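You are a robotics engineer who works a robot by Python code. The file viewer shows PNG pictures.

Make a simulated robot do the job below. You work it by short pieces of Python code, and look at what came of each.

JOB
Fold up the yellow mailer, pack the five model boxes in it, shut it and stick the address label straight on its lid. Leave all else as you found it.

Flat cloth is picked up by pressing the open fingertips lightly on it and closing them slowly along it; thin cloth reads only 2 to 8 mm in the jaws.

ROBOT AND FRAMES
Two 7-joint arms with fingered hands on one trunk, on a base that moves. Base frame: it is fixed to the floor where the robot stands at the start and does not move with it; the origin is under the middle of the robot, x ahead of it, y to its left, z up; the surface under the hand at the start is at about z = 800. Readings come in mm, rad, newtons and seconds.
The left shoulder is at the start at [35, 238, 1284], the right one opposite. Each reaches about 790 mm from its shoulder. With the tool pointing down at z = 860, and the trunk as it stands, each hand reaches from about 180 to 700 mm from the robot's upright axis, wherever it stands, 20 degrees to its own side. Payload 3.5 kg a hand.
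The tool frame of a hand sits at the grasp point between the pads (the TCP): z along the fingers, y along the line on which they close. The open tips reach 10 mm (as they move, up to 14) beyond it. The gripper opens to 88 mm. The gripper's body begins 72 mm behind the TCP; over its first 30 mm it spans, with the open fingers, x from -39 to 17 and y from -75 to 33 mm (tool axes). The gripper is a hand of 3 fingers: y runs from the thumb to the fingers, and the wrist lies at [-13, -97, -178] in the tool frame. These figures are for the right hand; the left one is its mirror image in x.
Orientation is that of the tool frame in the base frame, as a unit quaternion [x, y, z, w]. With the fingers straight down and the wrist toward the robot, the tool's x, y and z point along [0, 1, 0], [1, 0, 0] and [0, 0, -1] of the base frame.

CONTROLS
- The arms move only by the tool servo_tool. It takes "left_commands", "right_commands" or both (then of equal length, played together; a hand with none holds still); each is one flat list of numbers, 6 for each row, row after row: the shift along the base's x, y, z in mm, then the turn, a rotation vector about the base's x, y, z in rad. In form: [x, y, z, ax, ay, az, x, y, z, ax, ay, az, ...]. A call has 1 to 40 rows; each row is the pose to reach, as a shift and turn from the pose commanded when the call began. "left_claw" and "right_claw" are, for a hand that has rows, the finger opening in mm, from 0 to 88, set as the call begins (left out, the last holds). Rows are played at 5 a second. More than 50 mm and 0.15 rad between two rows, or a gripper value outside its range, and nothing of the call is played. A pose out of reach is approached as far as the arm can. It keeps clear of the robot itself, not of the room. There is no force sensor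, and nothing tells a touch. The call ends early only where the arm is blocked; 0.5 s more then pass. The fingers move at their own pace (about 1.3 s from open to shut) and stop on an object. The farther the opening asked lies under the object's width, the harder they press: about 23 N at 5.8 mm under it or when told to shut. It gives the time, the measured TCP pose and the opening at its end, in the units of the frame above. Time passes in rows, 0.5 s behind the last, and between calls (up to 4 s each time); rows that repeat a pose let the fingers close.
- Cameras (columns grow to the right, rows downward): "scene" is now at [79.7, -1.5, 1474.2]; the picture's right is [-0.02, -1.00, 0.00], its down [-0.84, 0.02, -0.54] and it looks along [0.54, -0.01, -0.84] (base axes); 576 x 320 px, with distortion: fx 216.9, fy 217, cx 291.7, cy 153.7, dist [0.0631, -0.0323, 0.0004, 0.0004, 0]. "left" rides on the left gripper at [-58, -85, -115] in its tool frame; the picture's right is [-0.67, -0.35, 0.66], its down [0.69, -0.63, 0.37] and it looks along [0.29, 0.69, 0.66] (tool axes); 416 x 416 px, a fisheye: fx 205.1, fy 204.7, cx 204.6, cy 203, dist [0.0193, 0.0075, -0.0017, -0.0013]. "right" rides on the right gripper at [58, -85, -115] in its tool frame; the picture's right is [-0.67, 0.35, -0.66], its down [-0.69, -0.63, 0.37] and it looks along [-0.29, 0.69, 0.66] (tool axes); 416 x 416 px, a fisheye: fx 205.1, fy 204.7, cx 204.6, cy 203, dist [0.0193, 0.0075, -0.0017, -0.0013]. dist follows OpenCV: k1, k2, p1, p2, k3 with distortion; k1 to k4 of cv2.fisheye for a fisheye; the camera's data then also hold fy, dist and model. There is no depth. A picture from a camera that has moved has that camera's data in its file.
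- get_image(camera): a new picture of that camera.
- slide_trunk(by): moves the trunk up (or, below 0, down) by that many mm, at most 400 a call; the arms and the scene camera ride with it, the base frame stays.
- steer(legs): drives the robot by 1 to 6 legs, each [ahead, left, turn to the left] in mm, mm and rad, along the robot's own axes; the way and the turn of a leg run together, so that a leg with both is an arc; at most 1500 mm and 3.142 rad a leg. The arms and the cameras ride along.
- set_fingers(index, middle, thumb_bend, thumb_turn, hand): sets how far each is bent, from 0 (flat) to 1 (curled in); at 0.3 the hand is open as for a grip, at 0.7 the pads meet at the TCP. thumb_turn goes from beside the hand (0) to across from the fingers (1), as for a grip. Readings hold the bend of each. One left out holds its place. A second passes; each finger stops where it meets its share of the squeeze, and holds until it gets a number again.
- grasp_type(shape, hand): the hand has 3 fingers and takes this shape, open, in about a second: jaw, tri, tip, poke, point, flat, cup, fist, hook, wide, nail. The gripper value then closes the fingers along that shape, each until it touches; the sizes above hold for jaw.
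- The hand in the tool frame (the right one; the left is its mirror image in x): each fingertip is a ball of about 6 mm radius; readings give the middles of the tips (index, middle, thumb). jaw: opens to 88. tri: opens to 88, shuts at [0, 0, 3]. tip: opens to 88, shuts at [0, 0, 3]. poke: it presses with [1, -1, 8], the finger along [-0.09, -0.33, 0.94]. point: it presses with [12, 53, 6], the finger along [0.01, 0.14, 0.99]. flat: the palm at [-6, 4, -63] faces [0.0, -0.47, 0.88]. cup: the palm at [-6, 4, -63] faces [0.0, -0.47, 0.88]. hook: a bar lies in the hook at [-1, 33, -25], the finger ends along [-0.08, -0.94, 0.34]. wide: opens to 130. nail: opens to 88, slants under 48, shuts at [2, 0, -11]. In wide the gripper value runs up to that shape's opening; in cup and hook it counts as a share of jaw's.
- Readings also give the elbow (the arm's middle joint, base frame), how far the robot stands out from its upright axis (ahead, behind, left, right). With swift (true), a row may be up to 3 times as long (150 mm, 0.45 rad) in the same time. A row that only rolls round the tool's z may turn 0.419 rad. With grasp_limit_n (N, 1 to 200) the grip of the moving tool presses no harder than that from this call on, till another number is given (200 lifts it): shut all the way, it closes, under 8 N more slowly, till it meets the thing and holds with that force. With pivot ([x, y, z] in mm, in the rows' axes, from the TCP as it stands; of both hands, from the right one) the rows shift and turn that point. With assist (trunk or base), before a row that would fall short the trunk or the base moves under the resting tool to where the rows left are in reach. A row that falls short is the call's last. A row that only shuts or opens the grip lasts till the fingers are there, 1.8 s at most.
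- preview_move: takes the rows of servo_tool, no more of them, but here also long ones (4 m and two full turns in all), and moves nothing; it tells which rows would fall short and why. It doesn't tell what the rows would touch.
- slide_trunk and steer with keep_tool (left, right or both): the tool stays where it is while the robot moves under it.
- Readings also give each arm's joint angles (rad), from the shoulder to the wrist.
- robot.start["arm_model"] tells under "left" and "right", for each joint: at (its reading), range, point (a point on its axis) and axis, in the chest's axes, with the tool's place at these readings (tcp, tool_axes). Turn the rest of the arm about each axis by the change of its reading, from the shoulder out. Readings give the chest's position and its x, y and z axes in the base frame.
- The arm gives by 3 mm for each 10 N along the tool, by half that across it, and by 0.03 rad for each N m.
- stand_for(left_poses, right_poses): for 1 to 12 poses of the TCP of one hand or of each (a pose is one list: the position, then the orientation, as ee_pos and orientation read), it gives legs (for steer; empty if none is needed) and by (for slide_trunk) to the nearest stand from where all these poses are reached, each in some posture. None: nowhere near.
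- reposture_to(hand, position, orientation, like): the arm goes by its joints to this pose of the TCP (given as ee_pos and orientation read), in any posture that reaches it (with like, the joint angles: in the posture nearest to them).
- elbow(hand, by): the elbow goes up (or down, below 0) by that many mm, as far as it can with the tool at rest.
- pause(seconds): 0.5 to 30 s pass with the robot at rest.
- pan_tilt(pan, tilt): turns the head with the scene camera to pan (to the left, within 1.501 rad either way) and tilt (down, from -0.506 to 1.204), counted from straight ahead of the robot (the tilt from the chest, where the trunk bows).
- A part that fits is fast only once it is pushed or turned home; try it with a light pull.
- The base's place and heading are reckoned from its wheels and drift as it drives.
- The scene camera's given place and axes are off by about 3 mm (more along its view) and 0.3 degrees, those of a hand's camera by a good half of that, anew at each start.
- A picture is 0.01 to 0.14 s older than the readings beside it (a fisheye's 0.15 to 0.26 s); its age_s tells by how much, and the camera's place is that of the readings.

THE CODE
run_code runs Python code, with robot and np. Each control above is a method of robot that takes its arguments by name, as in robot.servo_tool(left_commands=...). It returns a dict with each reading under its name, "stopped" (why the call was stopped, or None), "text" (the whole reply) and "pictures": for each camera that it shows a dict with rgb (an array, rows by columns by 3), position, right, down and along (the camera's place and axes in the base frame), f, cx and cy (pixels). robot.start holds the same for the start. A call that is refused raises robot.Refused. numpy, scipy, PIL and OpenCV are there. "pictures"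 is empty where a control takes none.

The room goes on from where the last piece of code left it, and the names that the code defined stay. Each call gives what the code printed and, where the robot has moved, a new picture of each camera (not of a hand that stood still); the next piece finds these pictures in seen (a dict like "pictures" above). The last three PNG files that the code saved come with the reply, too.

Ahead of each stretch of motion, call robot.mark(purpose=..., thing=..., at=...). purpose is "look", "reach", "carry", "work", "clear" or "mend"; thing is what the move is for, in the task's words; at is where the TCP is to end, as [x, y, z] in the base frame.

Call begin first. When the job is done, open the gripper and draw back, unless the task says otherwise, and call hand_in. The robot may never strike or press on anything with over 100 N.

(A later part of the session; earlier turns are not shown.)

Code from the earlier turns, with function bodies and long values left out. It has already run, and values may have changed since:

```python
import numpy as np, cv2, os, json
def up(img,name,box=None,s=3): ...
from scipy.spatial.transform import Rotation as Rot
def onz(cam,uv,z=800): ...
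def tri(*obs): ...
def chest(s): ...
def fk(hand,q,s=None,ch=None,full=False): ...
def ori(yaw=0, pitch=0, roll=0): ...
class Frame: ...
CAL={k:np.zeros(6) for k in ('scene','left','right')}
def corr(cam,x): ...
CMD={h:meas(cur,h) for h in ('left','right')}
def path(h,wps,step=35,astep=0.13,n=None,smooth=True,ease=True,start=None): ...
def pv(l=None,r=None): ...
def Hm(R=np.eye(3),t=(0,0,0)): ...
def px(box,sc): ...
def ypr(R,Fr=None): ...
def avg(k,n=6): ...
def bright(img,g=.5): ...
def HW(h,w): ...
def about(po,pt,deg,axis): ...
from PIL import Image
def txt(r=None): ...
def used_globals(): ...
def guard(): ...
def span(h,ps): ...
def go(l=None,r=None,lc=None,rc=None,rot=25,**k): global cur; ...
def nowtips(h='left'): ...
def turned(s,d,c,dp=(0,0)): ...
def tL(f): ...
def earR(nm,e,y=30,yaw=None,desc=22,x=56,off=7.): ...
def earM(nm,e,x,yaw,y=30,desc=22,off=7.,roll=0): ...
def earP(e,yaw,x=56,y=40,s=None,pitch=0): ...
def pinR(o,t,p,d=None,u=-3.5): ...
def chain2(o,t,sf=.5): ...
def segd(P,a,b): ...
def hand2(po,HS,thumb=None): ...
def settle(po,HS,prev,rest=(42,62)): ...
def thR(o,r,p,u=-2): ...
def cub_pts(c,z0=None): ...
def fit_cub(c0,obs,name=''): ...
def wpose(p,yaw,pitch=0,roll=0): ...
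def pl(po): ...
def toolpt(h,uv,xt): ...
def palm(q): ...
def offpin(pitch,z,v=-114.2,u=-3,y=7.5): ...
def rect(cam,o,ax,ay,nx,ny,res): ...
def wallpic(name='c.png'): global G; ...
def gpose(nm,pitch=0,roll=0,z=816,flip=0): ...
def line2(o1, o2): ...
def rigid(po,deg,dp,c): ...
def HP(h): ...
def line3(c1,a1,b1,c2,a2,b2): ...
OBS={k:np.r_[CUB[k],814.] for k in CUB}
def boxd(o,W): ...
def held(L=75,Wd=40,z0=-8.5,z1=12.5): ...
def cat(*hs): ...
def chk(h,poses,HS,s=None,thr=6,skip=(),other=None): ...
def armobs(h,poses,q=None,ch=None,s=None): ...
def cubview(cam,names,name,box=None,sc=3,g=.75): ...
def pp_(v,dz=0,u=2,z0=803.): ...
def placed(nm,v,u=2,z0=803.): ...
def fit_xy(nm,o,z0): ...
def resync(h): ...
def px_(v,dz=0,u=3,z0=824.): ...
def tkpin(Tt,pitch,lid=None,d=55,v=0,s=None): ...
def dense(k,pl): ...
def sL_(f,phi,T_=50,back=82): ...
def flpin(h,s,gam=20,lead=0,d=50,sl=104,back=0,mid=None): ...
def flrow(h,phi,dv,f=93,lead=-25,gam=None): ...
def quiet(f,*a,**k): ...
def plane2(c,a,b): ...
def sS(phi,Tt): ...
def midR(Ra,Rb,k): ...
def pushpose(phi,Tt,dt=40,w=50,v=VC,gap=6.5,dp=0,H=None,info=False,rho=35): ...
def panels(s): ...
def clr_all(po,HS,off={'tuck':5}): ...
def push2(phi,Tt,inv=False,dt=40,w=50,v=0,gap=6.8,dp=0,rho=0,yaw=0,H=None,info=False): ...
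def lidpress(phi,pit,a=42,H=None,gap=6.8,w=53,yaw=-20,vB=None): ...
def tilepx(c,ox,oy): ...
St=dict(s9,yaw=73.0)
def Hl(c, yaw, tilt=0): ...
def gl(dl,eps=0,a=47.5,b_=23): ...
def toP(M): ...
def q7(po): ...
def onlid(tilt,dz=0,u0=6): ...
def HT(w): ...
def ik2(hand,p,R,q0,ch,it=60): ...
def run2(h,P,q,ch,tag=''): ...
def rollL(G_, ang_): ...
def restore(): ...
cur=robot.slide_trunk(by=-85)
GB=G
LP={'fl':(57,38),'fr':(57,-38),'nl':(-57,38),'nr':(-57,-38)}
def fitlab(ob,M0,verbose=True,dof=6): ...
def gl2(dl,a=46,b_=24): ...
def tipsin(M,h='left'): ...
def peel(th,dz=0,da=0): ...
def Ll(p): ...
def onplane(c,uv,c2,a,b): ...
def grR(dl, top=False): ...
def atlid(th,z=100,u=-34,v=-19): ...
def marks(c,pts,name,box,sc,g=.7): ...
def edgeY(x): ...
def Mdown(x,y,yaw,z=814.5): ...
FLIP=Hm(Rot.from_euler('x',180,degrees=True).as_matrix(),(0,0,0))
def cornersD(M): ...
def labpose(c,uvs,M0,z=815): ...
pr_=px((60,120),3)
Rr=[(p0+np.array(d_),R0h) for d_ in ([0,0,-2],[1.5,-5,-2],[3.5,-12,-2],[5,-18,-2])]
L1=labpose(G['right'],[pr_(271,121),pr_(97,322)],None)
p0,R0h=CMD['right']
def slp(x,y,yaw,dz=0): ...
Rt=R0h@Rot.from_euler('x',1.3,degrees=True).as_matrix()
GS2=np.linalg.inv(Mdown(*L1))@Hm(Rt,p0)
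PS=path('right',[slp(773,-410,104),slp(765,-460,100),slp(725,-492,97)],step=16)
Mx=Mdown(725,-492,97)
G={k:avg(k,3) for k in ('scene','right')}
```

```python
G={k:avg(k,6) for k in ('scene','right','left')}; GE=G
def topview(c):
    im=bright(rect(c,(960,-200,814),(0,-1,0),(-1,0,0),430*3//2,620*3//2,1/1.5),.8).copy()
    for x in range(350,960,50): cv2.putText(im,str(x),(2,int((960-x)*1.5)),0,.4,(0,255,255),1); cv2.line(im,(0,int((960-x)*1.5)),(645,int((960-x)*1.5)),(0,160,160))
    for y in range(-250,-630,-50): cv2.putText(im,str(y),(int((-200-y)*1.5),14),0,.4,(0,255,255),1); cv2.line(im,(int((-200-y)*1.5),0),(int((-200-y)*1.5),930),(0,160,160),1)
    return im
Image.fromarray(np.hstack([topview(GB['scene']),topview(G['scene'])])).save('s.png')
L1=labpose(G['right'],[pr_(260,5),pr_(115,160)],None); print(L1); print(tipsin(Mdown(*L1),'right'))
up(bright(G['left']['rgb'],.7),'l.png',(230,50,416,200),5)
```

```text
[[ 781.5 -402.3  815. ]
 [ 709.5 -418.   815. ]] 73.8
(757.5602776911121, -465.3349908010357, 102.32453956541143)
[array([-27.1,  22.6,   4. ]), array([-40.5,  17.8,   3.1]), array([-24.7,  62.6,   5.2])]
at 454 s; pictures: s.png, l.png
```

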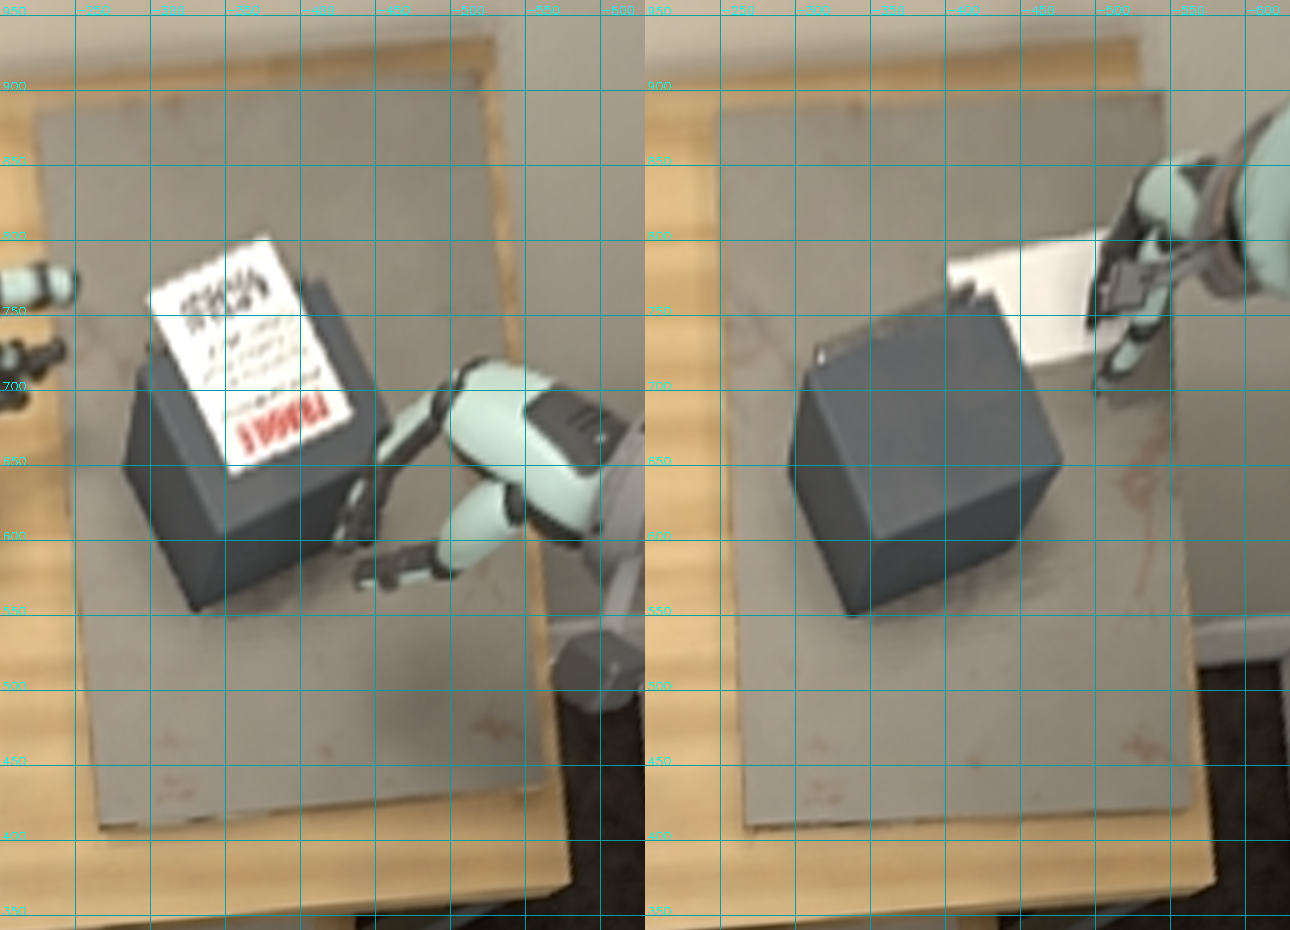

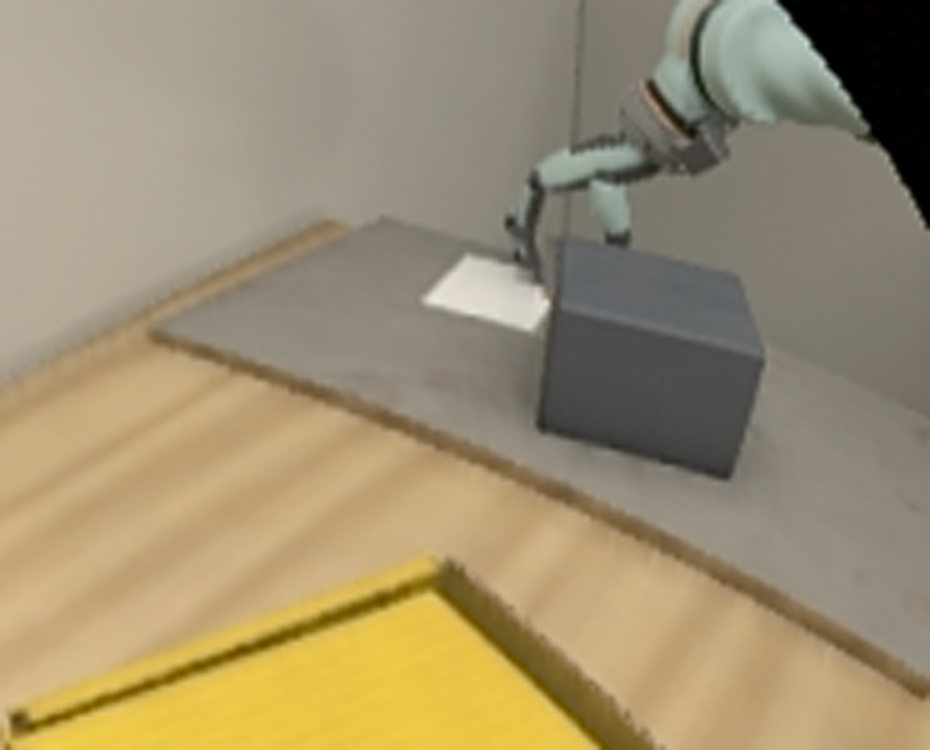

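```python
OBS['mat']=np.array([653,-406.5,2.2,478,296,14,800.]); OBS['disp'][:3]+=[-4,-11,-2.8]; OBS['bar'][:3]+=[-3,-14,-2.8]
cubview(G['scene'],['mat','disp','bar'],'s.png',box=(300,40,460,200),sc=5); cubview(G['right'],['mat','bar'],'r.png',sc=2)
print(robot.stand_for(right_poses=[q7(CMD['right'])])['text'])
Lend=(770.,-524.,102.3)
for dl,tl_,off in ((25,0,0),(35,0,0),(35,12,8),(45,10,8)):
    Mp=Mdown(*Lend)@Hm(np.eye(3),(-57+14,off,0))@Hm(Rot.from_euler('y',tl_,degrees=True).as_matrix(),(0,0,0))@FLIP
    gp=toP(Mp@grR(dl)); preg=(gp[0]-gp[1][:,2]*45,gp[1]); w_=gp[0]+gp[1]@[-13,-97,-178]
    print('---',dl,tl_,gp[0].round(),'wrist',w_.round(),robot.stand_for(right_poses=[q7(gp),q7(preg),q7((gp[0]+[-20,0,70],gp[1]))])['text'].replace('\n',' '))
ps=fk('right',np.array(cur['right_joint angles']),ch=chest(cur),full=True)[2]; print('shoulder',ps[1].round())
```

```text
legs: []
by: -100.0
--- 25 0 [ 780. -568.  814.] wrist [ 728. -739.  910.] legs: [[0.0, -150.0, 0.0]] by: -200.0
--- 35 0 [ 779. -569.  814.] wrist [ 699. -728.  910.] legs: [[0.0, -150.0, 0.0]] by: -200.0
--- 35 12 [ 771. -570.  814.] wrist [ 686. -707.  938.] legs: [[0.0, -75.0, 0.0]] by: -200.0
--- 45 10 [ 771. -570.  814.] wrist [ 660. -695.  930.] legs: [[0.0, -75.0, 0.0]] by: -200.0
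shoulder [ 156. -450. 1172.]
at 454 s; pictures: scene, s.png, r.png
```

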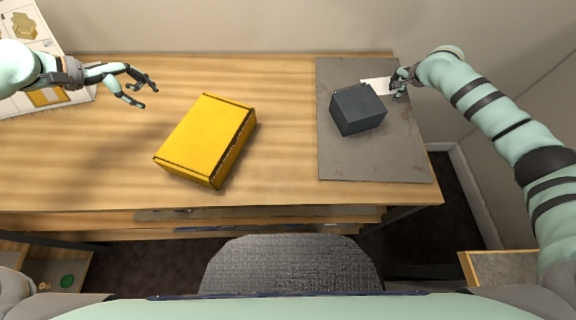

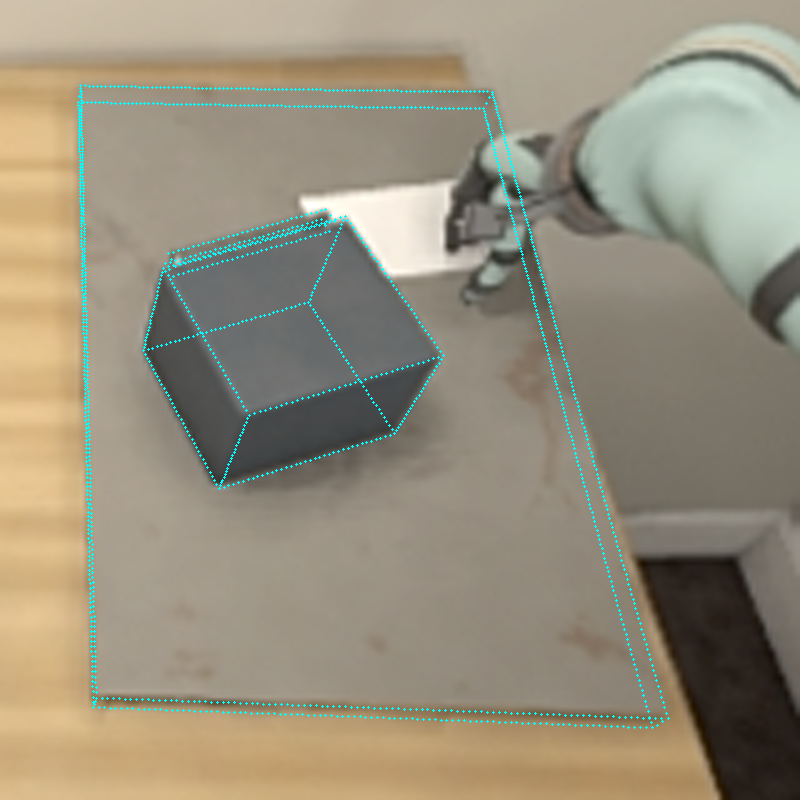

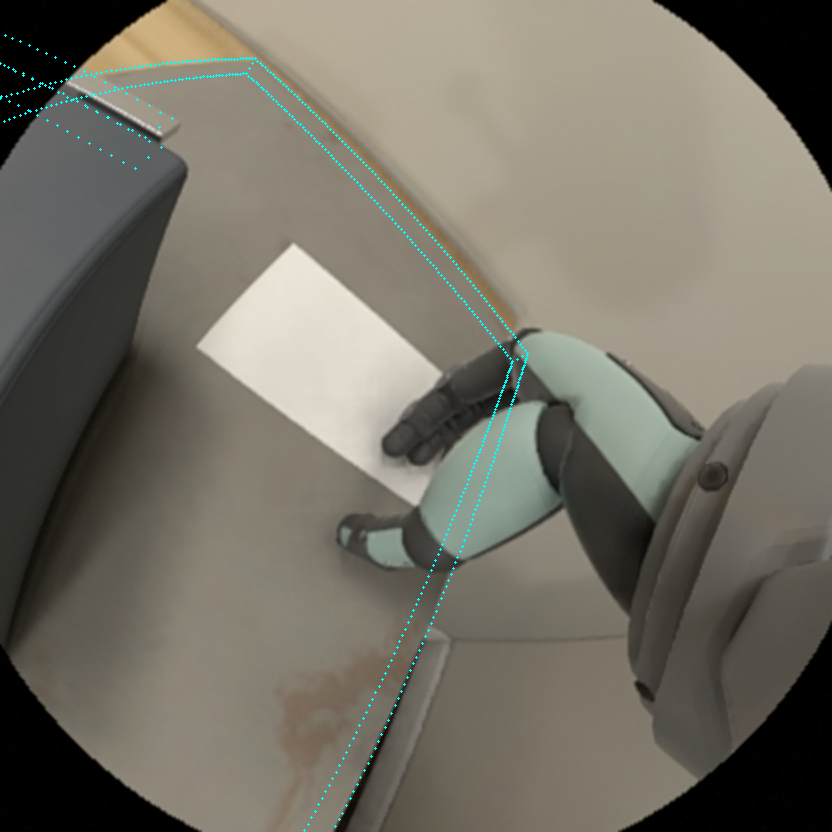

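```python
GS2=Hm(ori(-90)@Rot.from_euler('x',.6,degrees=True).as_matrix(),np.array([14,3,6.2]))
st0=slp(*L1); p0,R0h=CMD['right']
P1=path('right',[(p0+[2,4,10],R0h),(st0[0]+[0,0,11],st0[1])],step=22)+[(st0[0]+[0,0,3.5],st0[1]),st0]
tg=(L1[0]-12,L1[1]-28,L1[2]-2)
P2=[slp(*(np.array(L1)+(np.array(tg)-L1)*k)) for k in np.r_[.08,.22,.38,.54,.7,.86,1]]
chk('right',P1+P2,HW('right',30),St,thr=10,skip=('mat',))
restore(); robot.mark(purpose='mend',thing='slide the fallen address label to the edge of the board',at=[float(x) for x in P2[-1][0]])
go(None,P1+P2,rc=30)
Mx=Mdown(*tg); print(tipsin(Mx,'right'),cur['right_fingertips'])
G={k:avg(k,3) for k in ('scene','right')}
marks(G['right'],cornersD(Mx),'r.png',(60,120,330,390),3); cubview(G['scene'],['mat','disp'],'s.png',box=(300,40,460,200),sc=5)
```

```text
right 13 rows, span 56 mm 9 deg
left t 457.0 tcp [1.356e+02 1.000e-01 1.489e+02] err [ 0.6  0.1 -1.1] rot [-0.001  0.002 -0.006] w 38.3 tips [[134.9, -26.0, 145.2], [162.7, 4.9, 178.6], [132.5, 26.2, 146.6]] elbow [192.0, 314.6, 1171.6]
right t 457.0 tcp [-421.1 -381.6   23.1] err [ 0.2 -0.7  2.4] rot [-0.002 -0.003  0.004] w 30.1 tips [[-406.6, -397.9, 19.0], [-419.3, -404.0, 20.2], [-431.5, -362.1, 20.0]] elbow [374.4, -602.7, 1031.5]
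[array([ 19.3, -18.7,   4.5]), array([  5.2, -18.4,   5.7]), array([13.6, 24.4,  5.5])] [[5.3, 21.1, 4.0], [-8.8, 20.7, 2.7], [-0.2, -22.1, 3.3]]
at 457 s; pictures: scene, right, r.png, s.png
```

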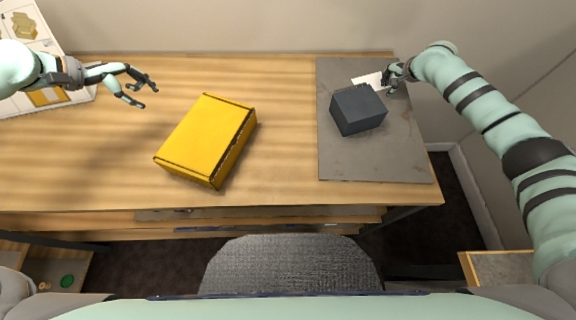

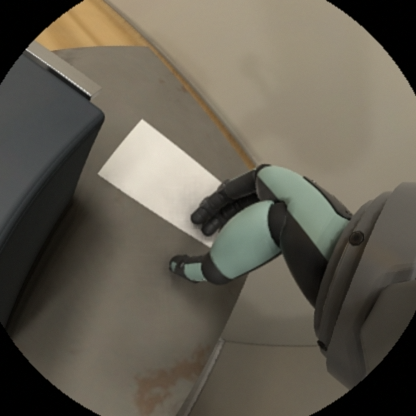

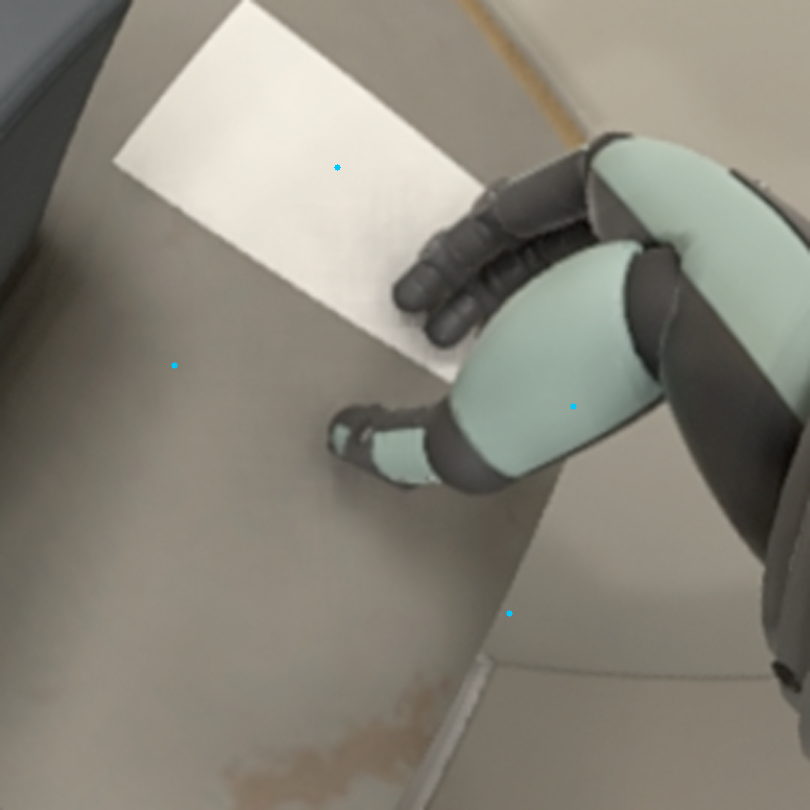

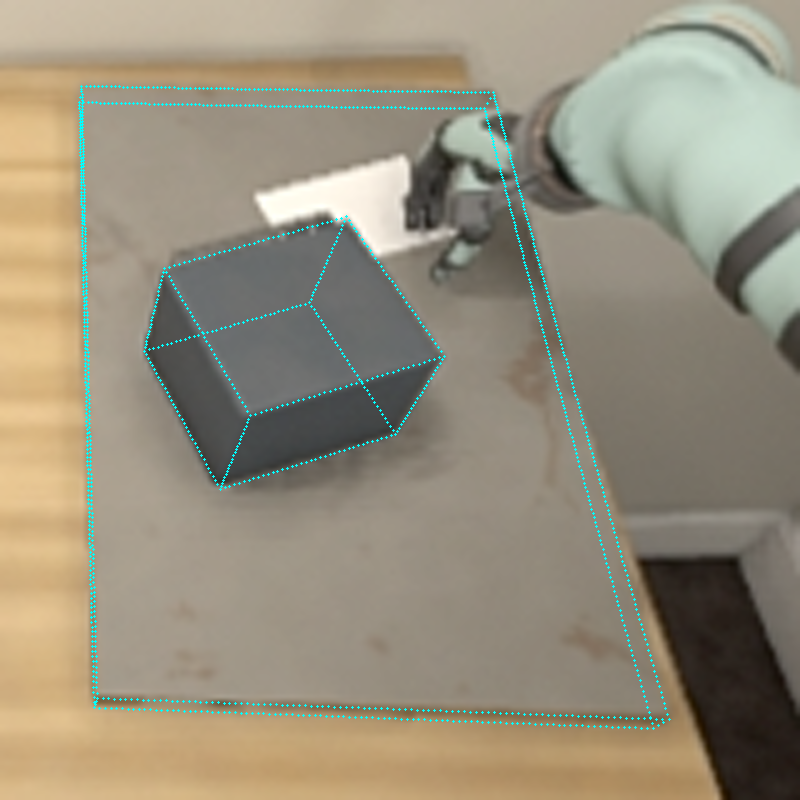

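```python
p0,R0h=CMD['right']
P1=[(p0+np.array(d_),R0h) for d_ in ([0,0,4],[0,-1,10],[0,-3,17],[0,-5,24],[0,-7,30])]
restore(); robot.mark(purpose='mend',thing='lift the fallen address label on the fingertips',at=[float(x) for x in P1[-1][0]])
go(None,P1); print(cur['right_fingertips'])
G={k:avg(k,4) for k in ('scene','right','left')}
up(bright(G['right']['rgb'],.7),'r.png',(60,90,330,360),4); up(G['scene']['rgb'],'s.png',(330,40,450,130),8); up(bright(G['left']['rgb'],.7),'l.png',(290,60,390,150),9)
```

```text
right 5 rows, span 31 mm 0 deg
left t 459.0 tcp [135.3  -0.4 148.9] err [ 0.3 -0.4 -1.1] rot [-0.    -0.    -0.006] w 38.3 tips [[134.6, -26.5, 145.2], [162.3, 4.3, 178.7], [132.3, 25.7, 146.6]] elbow [192.0, 314.6, 1171.6]
right t 459.0 tcp [-427.5 -382.3   51.6] err [0.5 0.7 0.9] rot [-0.001  0.     0.002] w 29.7 tips [[-413.1, -398.6, 47.4], [-425.8, -404.7, 48.7], [-437.9, -362.8, 48.5]] elbow [380.1, -614.7, 1047.5]
[[5.3, 21.1, 4.0], [-8.8, 20.7, 2.7], [-0.2, -22.1, 3.3]]
at 459 s; pictures: scene, right, r.png, s.png, l.png
```

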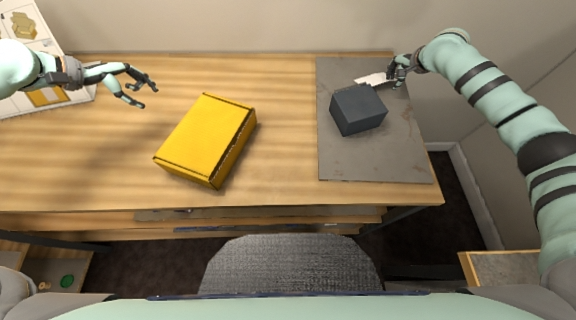

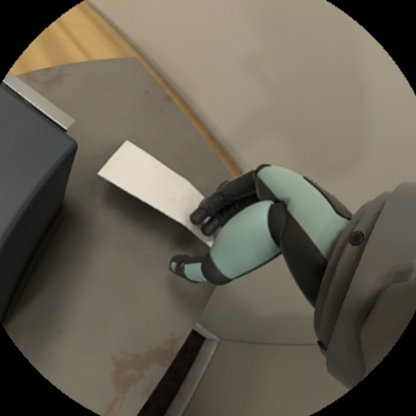

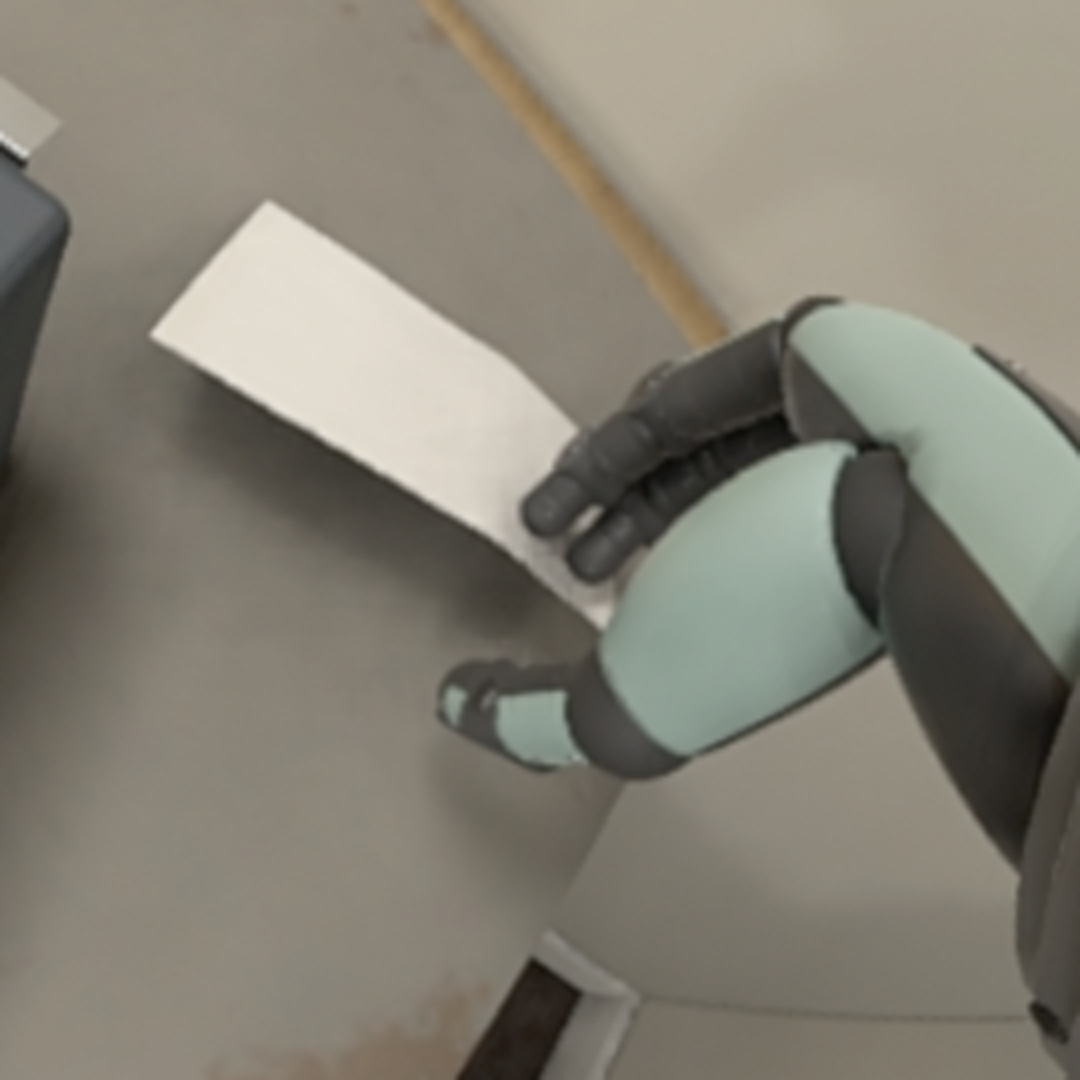

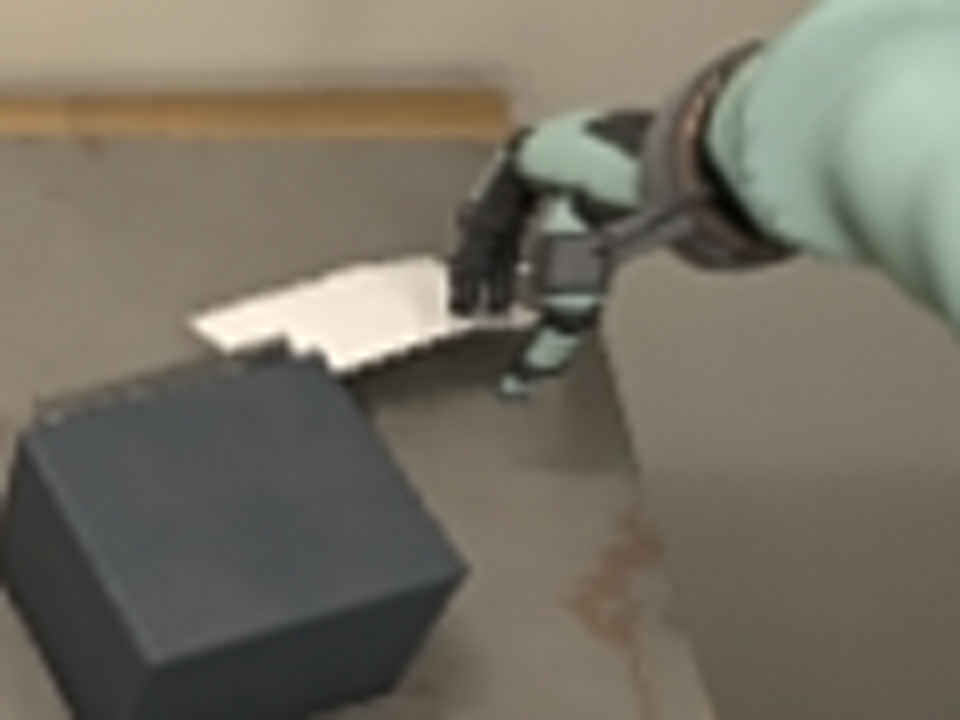

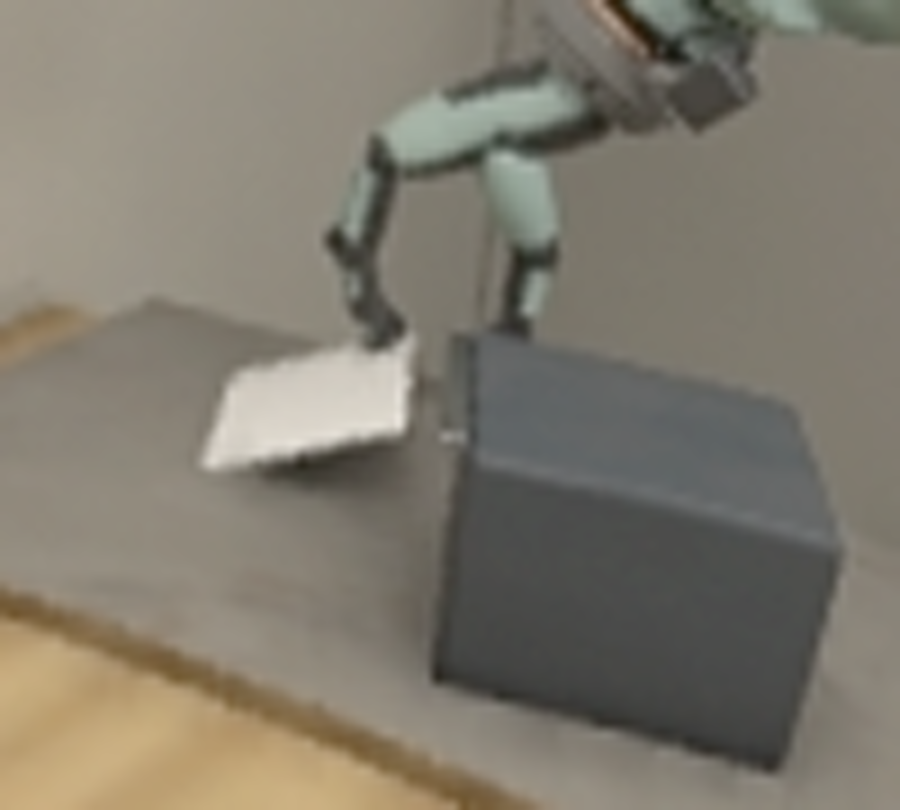

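```python
p0,R0h=CMD['right']; print(p0.round(),ypr(R0h,Frame(0,0,0)))
hoR=(np.array([540,-275,975.]),R0h)
P1=path('right',[(p0+[2,-6,60],R0h),(p0+[-25,20,118],R0h),(np.array([630,-365,980.]),R0h),hoR],step=21); print(len(P1))
t=pv(None,P1); assert 'short' not in t
restore(); robot.mark(purpose='mend',thing='bring the address label to the left hand',at=[float(x) for x in hoR[0]])
go(None,P1); print(cur['right_fingertips'])
G={k:avg(k,5) for k in ('scene','right','left')}
up(bright(G['right']['rgb'],.7),'r.png',(60,90,330,360),4); up(G['scene']['rgb'],'s.png',(250,60,390,170),7); up(bright(G['left']['rgb'],.7),'l.png',(280,30,416,170),7)
```

```text
[ 740. -487.  851.] [10. -1.  0.]
20
preview: every row is in reach
right fingertips at the last pose, as now bent (base frame): [[560.0, -266.0, 971.0], [562.0, -280.0, 972.0], [518.0, -279.0, 972.0]]
right 20 rows, span 317 mm 0 deg
left t 463.4 tcp [135.7  -1.9 149.7] err [ 0.7 -1.9 -0.3] rot [ 0.001  0.001 -0.005] w 38.3 tips [[135.0, -28.0, 146.0], [162.7, 2.9, 179.5], [132.6, 24.2, 147.4]] elbow [192.0, 314.6, 1171.6]
right t 463.4 tcp [-283.  -128.9  175.9] err [0.7 0.7 0.9] rot [-0.003  0.001  0.001] w 30.6 tips [[-268.7, -144.9, 173.0], [-281.3, -151.3, 173.0], [-293.3, -109.4, 172.8]] elbow [416.1, -587.8, 1095.5]
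[[5.3, 20.8, 2.7], [-8.8, 20.7, 2.7], [-0.2, -22.1, 3.3]]
at 465 s; pictures: scene, right, r.png, s.png, l.png
```

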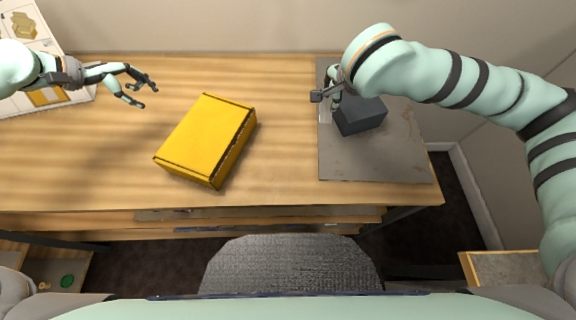

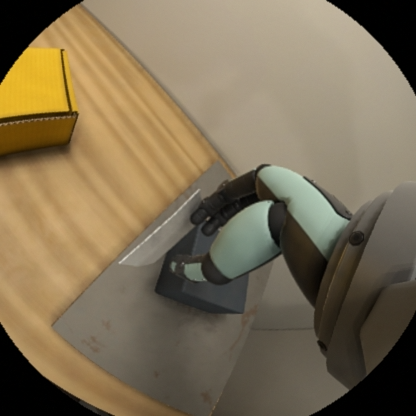

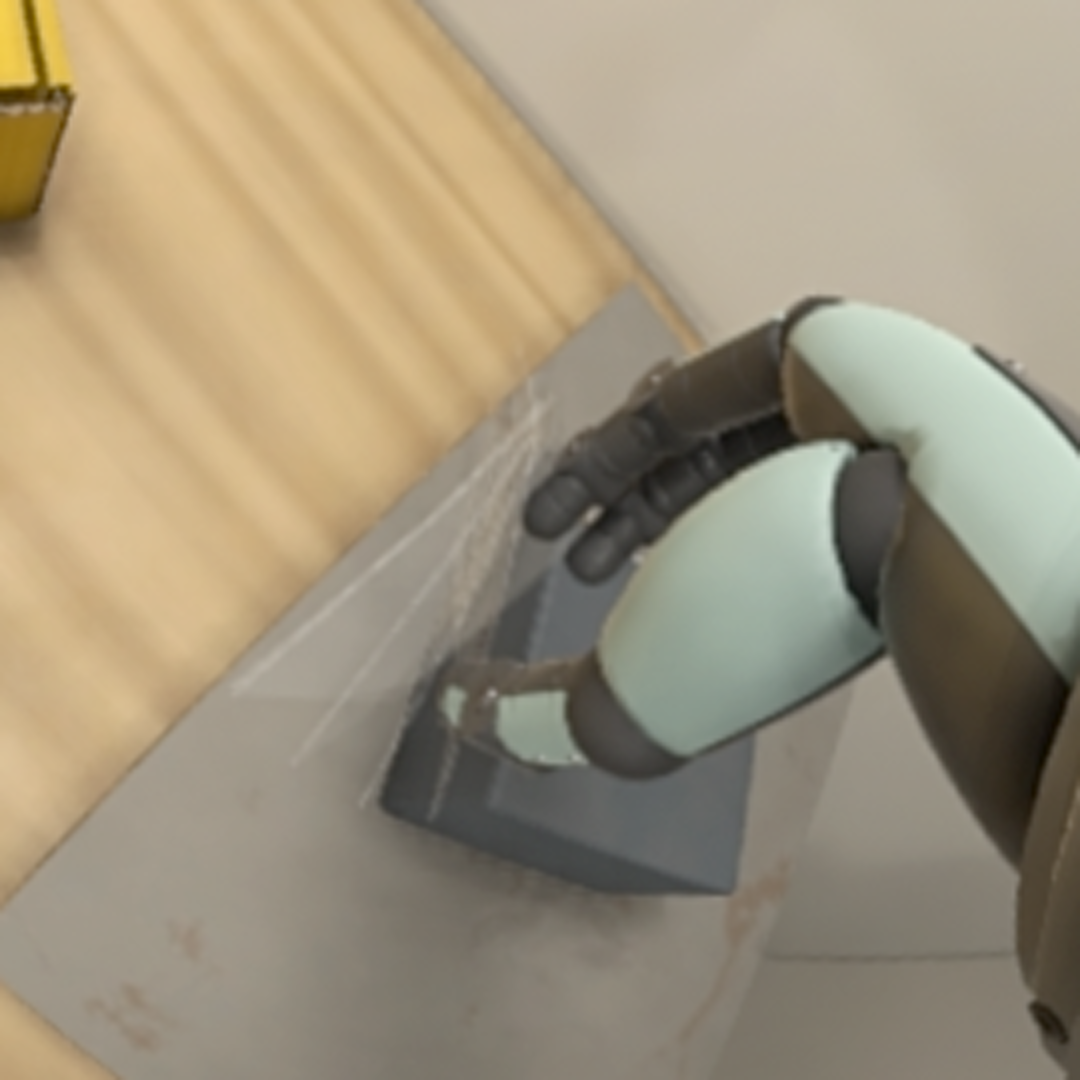

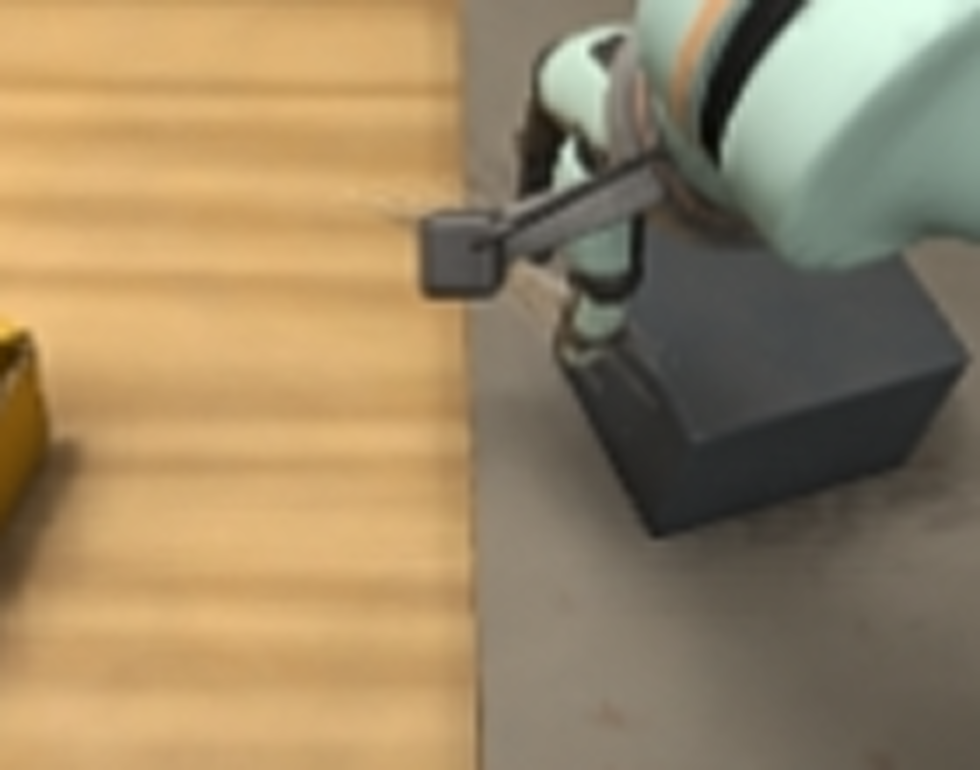

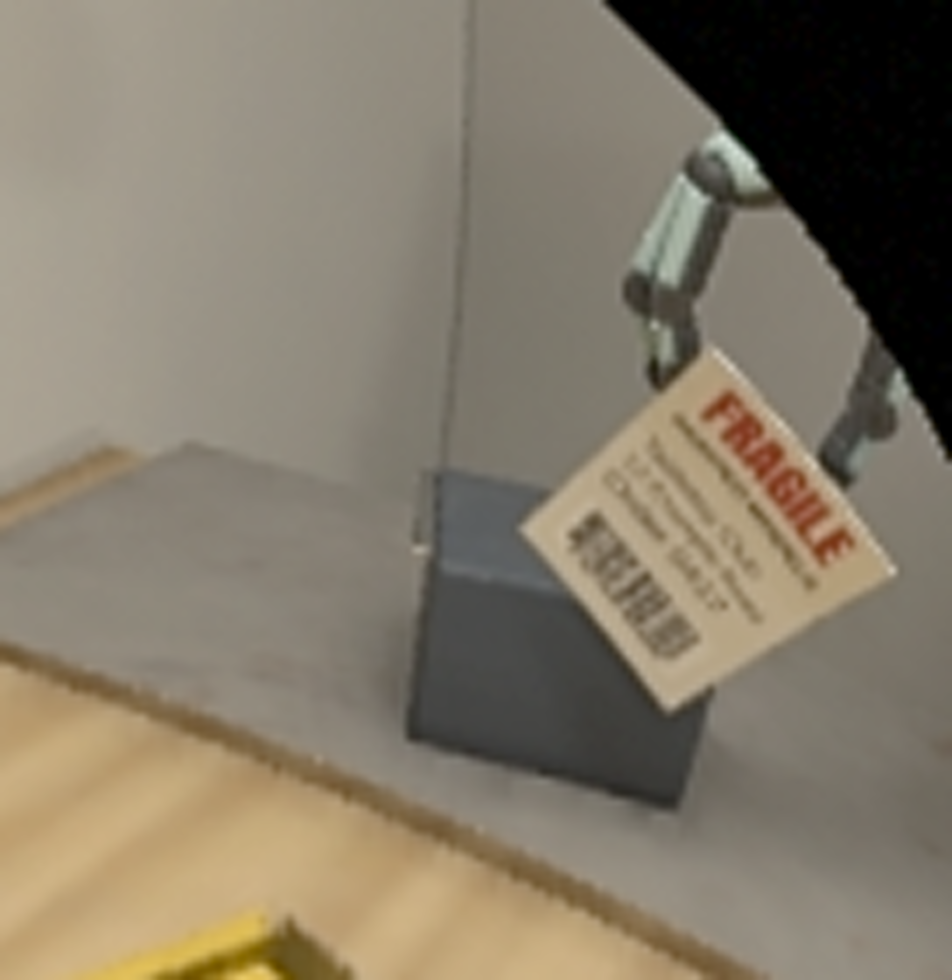

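```python
def snap(k): return corr(robot.get_image(camera=k)['pictures'][k],CAL[k])
tl_=[]
for i in range(8):
    c=snap('left'); tl_.append(cv2.resize(bright(c['rgb'],.7)[50:170,320:416],None,fx=3,fy=3,interpolation=cv2.INTER_CUBIC))
Image.fromarray(np.vstack([np.hstack(tl_[:4]),np.hstack(tl_[4:])])).save('l.png')
tl_=[]
for i in range(8):
    c=snap('right'); tl_.append(cv2.resize(bright(c['rgb'],.7)[160:330,100:250],None,fx=2,fy=2,interpolation=cv2.INTER_CUBIC))
Image.fromarray(np.vstack([np.hstack(tl_[:4]),np.hstack(tl_[4:])])).save('r.png')
```

```text
at 465 s; pictures: l.png, r.png
```

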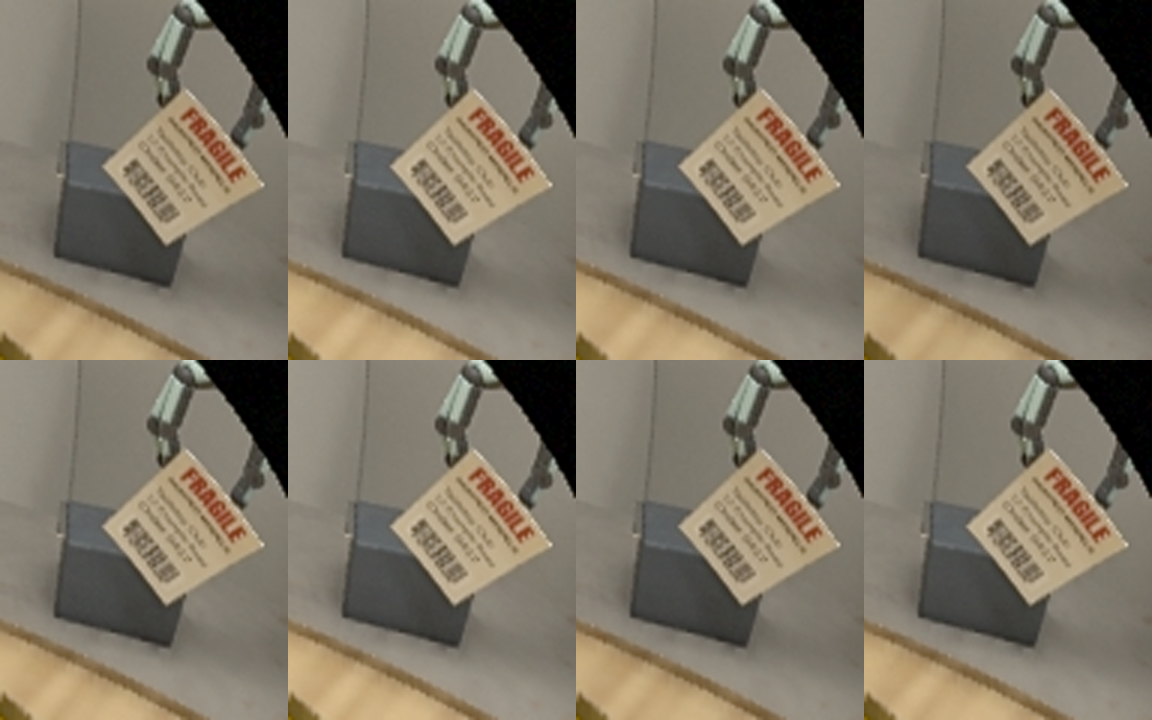

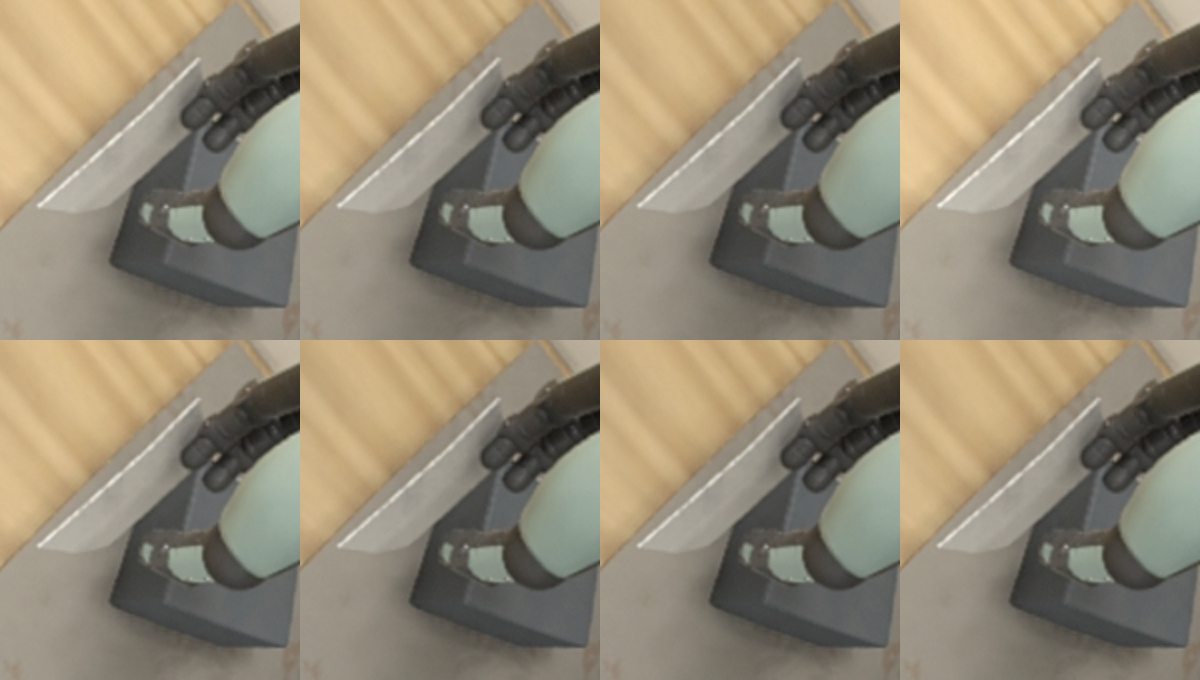

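```python
tl_=[];tr_=[]
for dt in (3,.5,.6,.7):
    r_=robot.pause(seconds=dt)
    c=snap('left'); tl_.append(cv2.resize(bright(c['rgb'],.7)[50:170,316:416],None,fx=3,fy=3,interpolation=cv2.INTER_CUBIC))
    c=snap('right'); tr_.append(cv2.resize(bright(c['rgb'],.7)[160:330,100:250],None,fx=2,fy=2,interpolation=cv2.INTER_CUBIC))
cur=r_
Image.fromarray(np.vstack([np.hstack(tl_),np.hstack(tr_)])).save('l.png')
```

```text
at 470 s; pictures: scene, l.png
```

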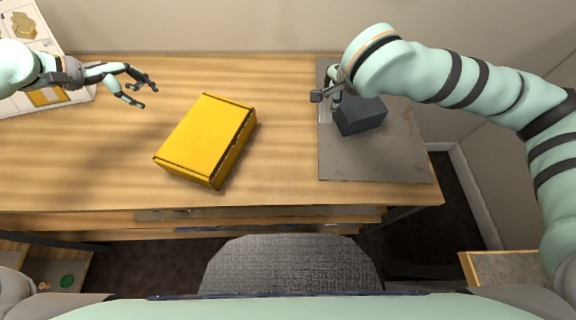

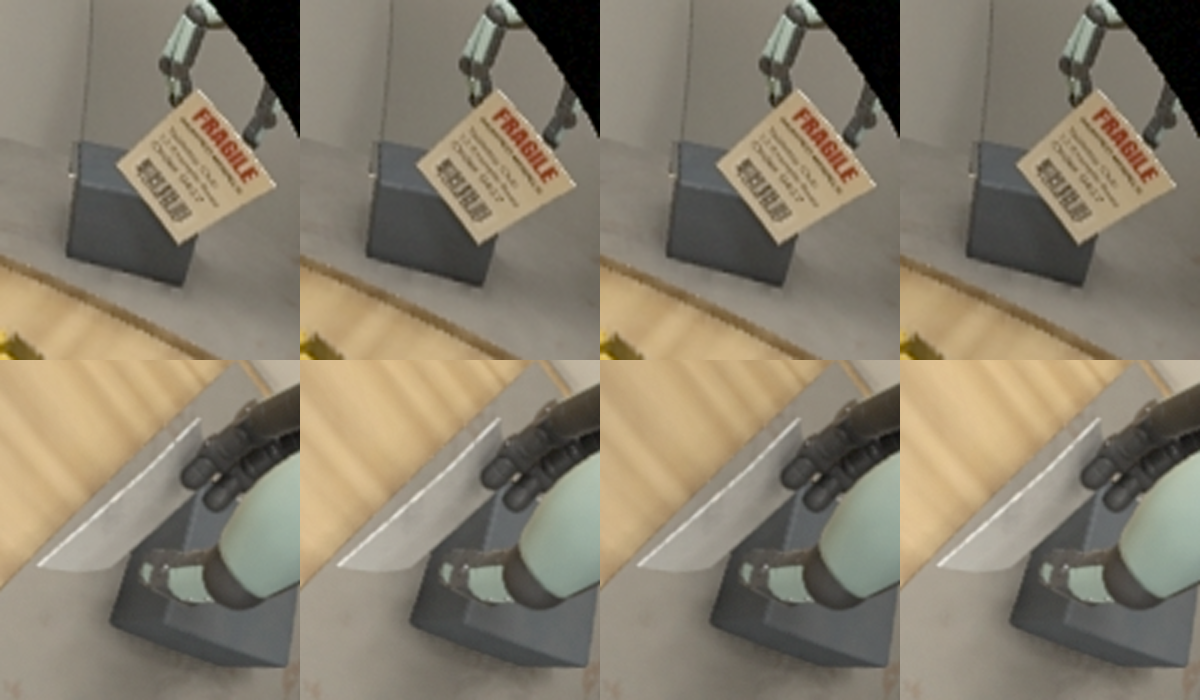

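```python
G={k:avg(k,6) for k in ('scene','right','left')}; GF=G
up(bright(G['left']['rgb'],.7),'l.png',(340,65,416,140),12); up(bright(G['right']['rgb'],.7),'r.png',(105,175,225,285),8); up(bright(G['scene']['rgb'],.8),'s.png',(300,70,360,140),12)
pl_=px((280,30),7); pr_=px((100,160),2)
ob={'nr':[(G['left'],pl_(712,345)),(G['right'],pr_(199,59))],'nl':[(G['left'],pl_(897,572)),(G['right'],pr_(40,207))],'fr':[(G['left'],pl_(520,528))],'fl':[(G['left'],pl_(672,712))]}
a_=tri(*ob['nr']); b_=tri(*ob['nl']); print(a_,b_,np.linalg.norm(a_[0]-b_[0]))
yv=(b_[0]-a_[0])/np.linalg.norm(b_[0]-a_[0]); xv=np.array([0,0,-1.]); xv-=(xv@yv)*yv; xv/=np.linalg.norm(xv)
MH=fitlab(ob,Hm(np.array([xv,yv,np.cross(xv,yv)]).T,(a_[0]+b_[0])/2+57*xv)); print(MH.round(2))
for k in LP: print(k,(MH@np.r_[LP[k],0,1])[:3].round(1))
print('right tips in label',tipsin(MH,'right'))
```

```text
(array([ 554.88071432, -245.24904953,  997.04076209]), array([0.8, 0.8])) (array([ 492.17194689, -250.59540544,  955.18871336]), array([0.2, 0.2])) 75.58152562956623
label offset [ -4.4  -0.1 -23.8  -0.1  24.5  -0.6] res [0.6 0.5 0.6 0.2 0.3 0.2]
[[ 5.5000e-01 -8.2000e-01  1.5000e-01  5.5465e+02]
 [-3.7000e-01 -7.0000e-02  9.3000e-01 -2.6911e+02]
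 [-7.5000e-01 -5.6000e-01 -3.4000e-01  9.3238e+02]
 [ 0.0000e+00  0.0000e+00  0.0000e+00  1.0000e+00]]
fl [ 554.4 -293.   868.2]
fr [ 617.1 -287.4  910.9]
nl [ 492.2 -250.8  953.9]
nr [ 554.9 -245.2  996.6]
right tips in label [array([-29.6, -26.9,  -9.8]), array([-23.1, -27.9, -22.2]), array([-47.1,   8.1, -28.2])]
at 470 s; pictures: l.png, r.png, s.png
```

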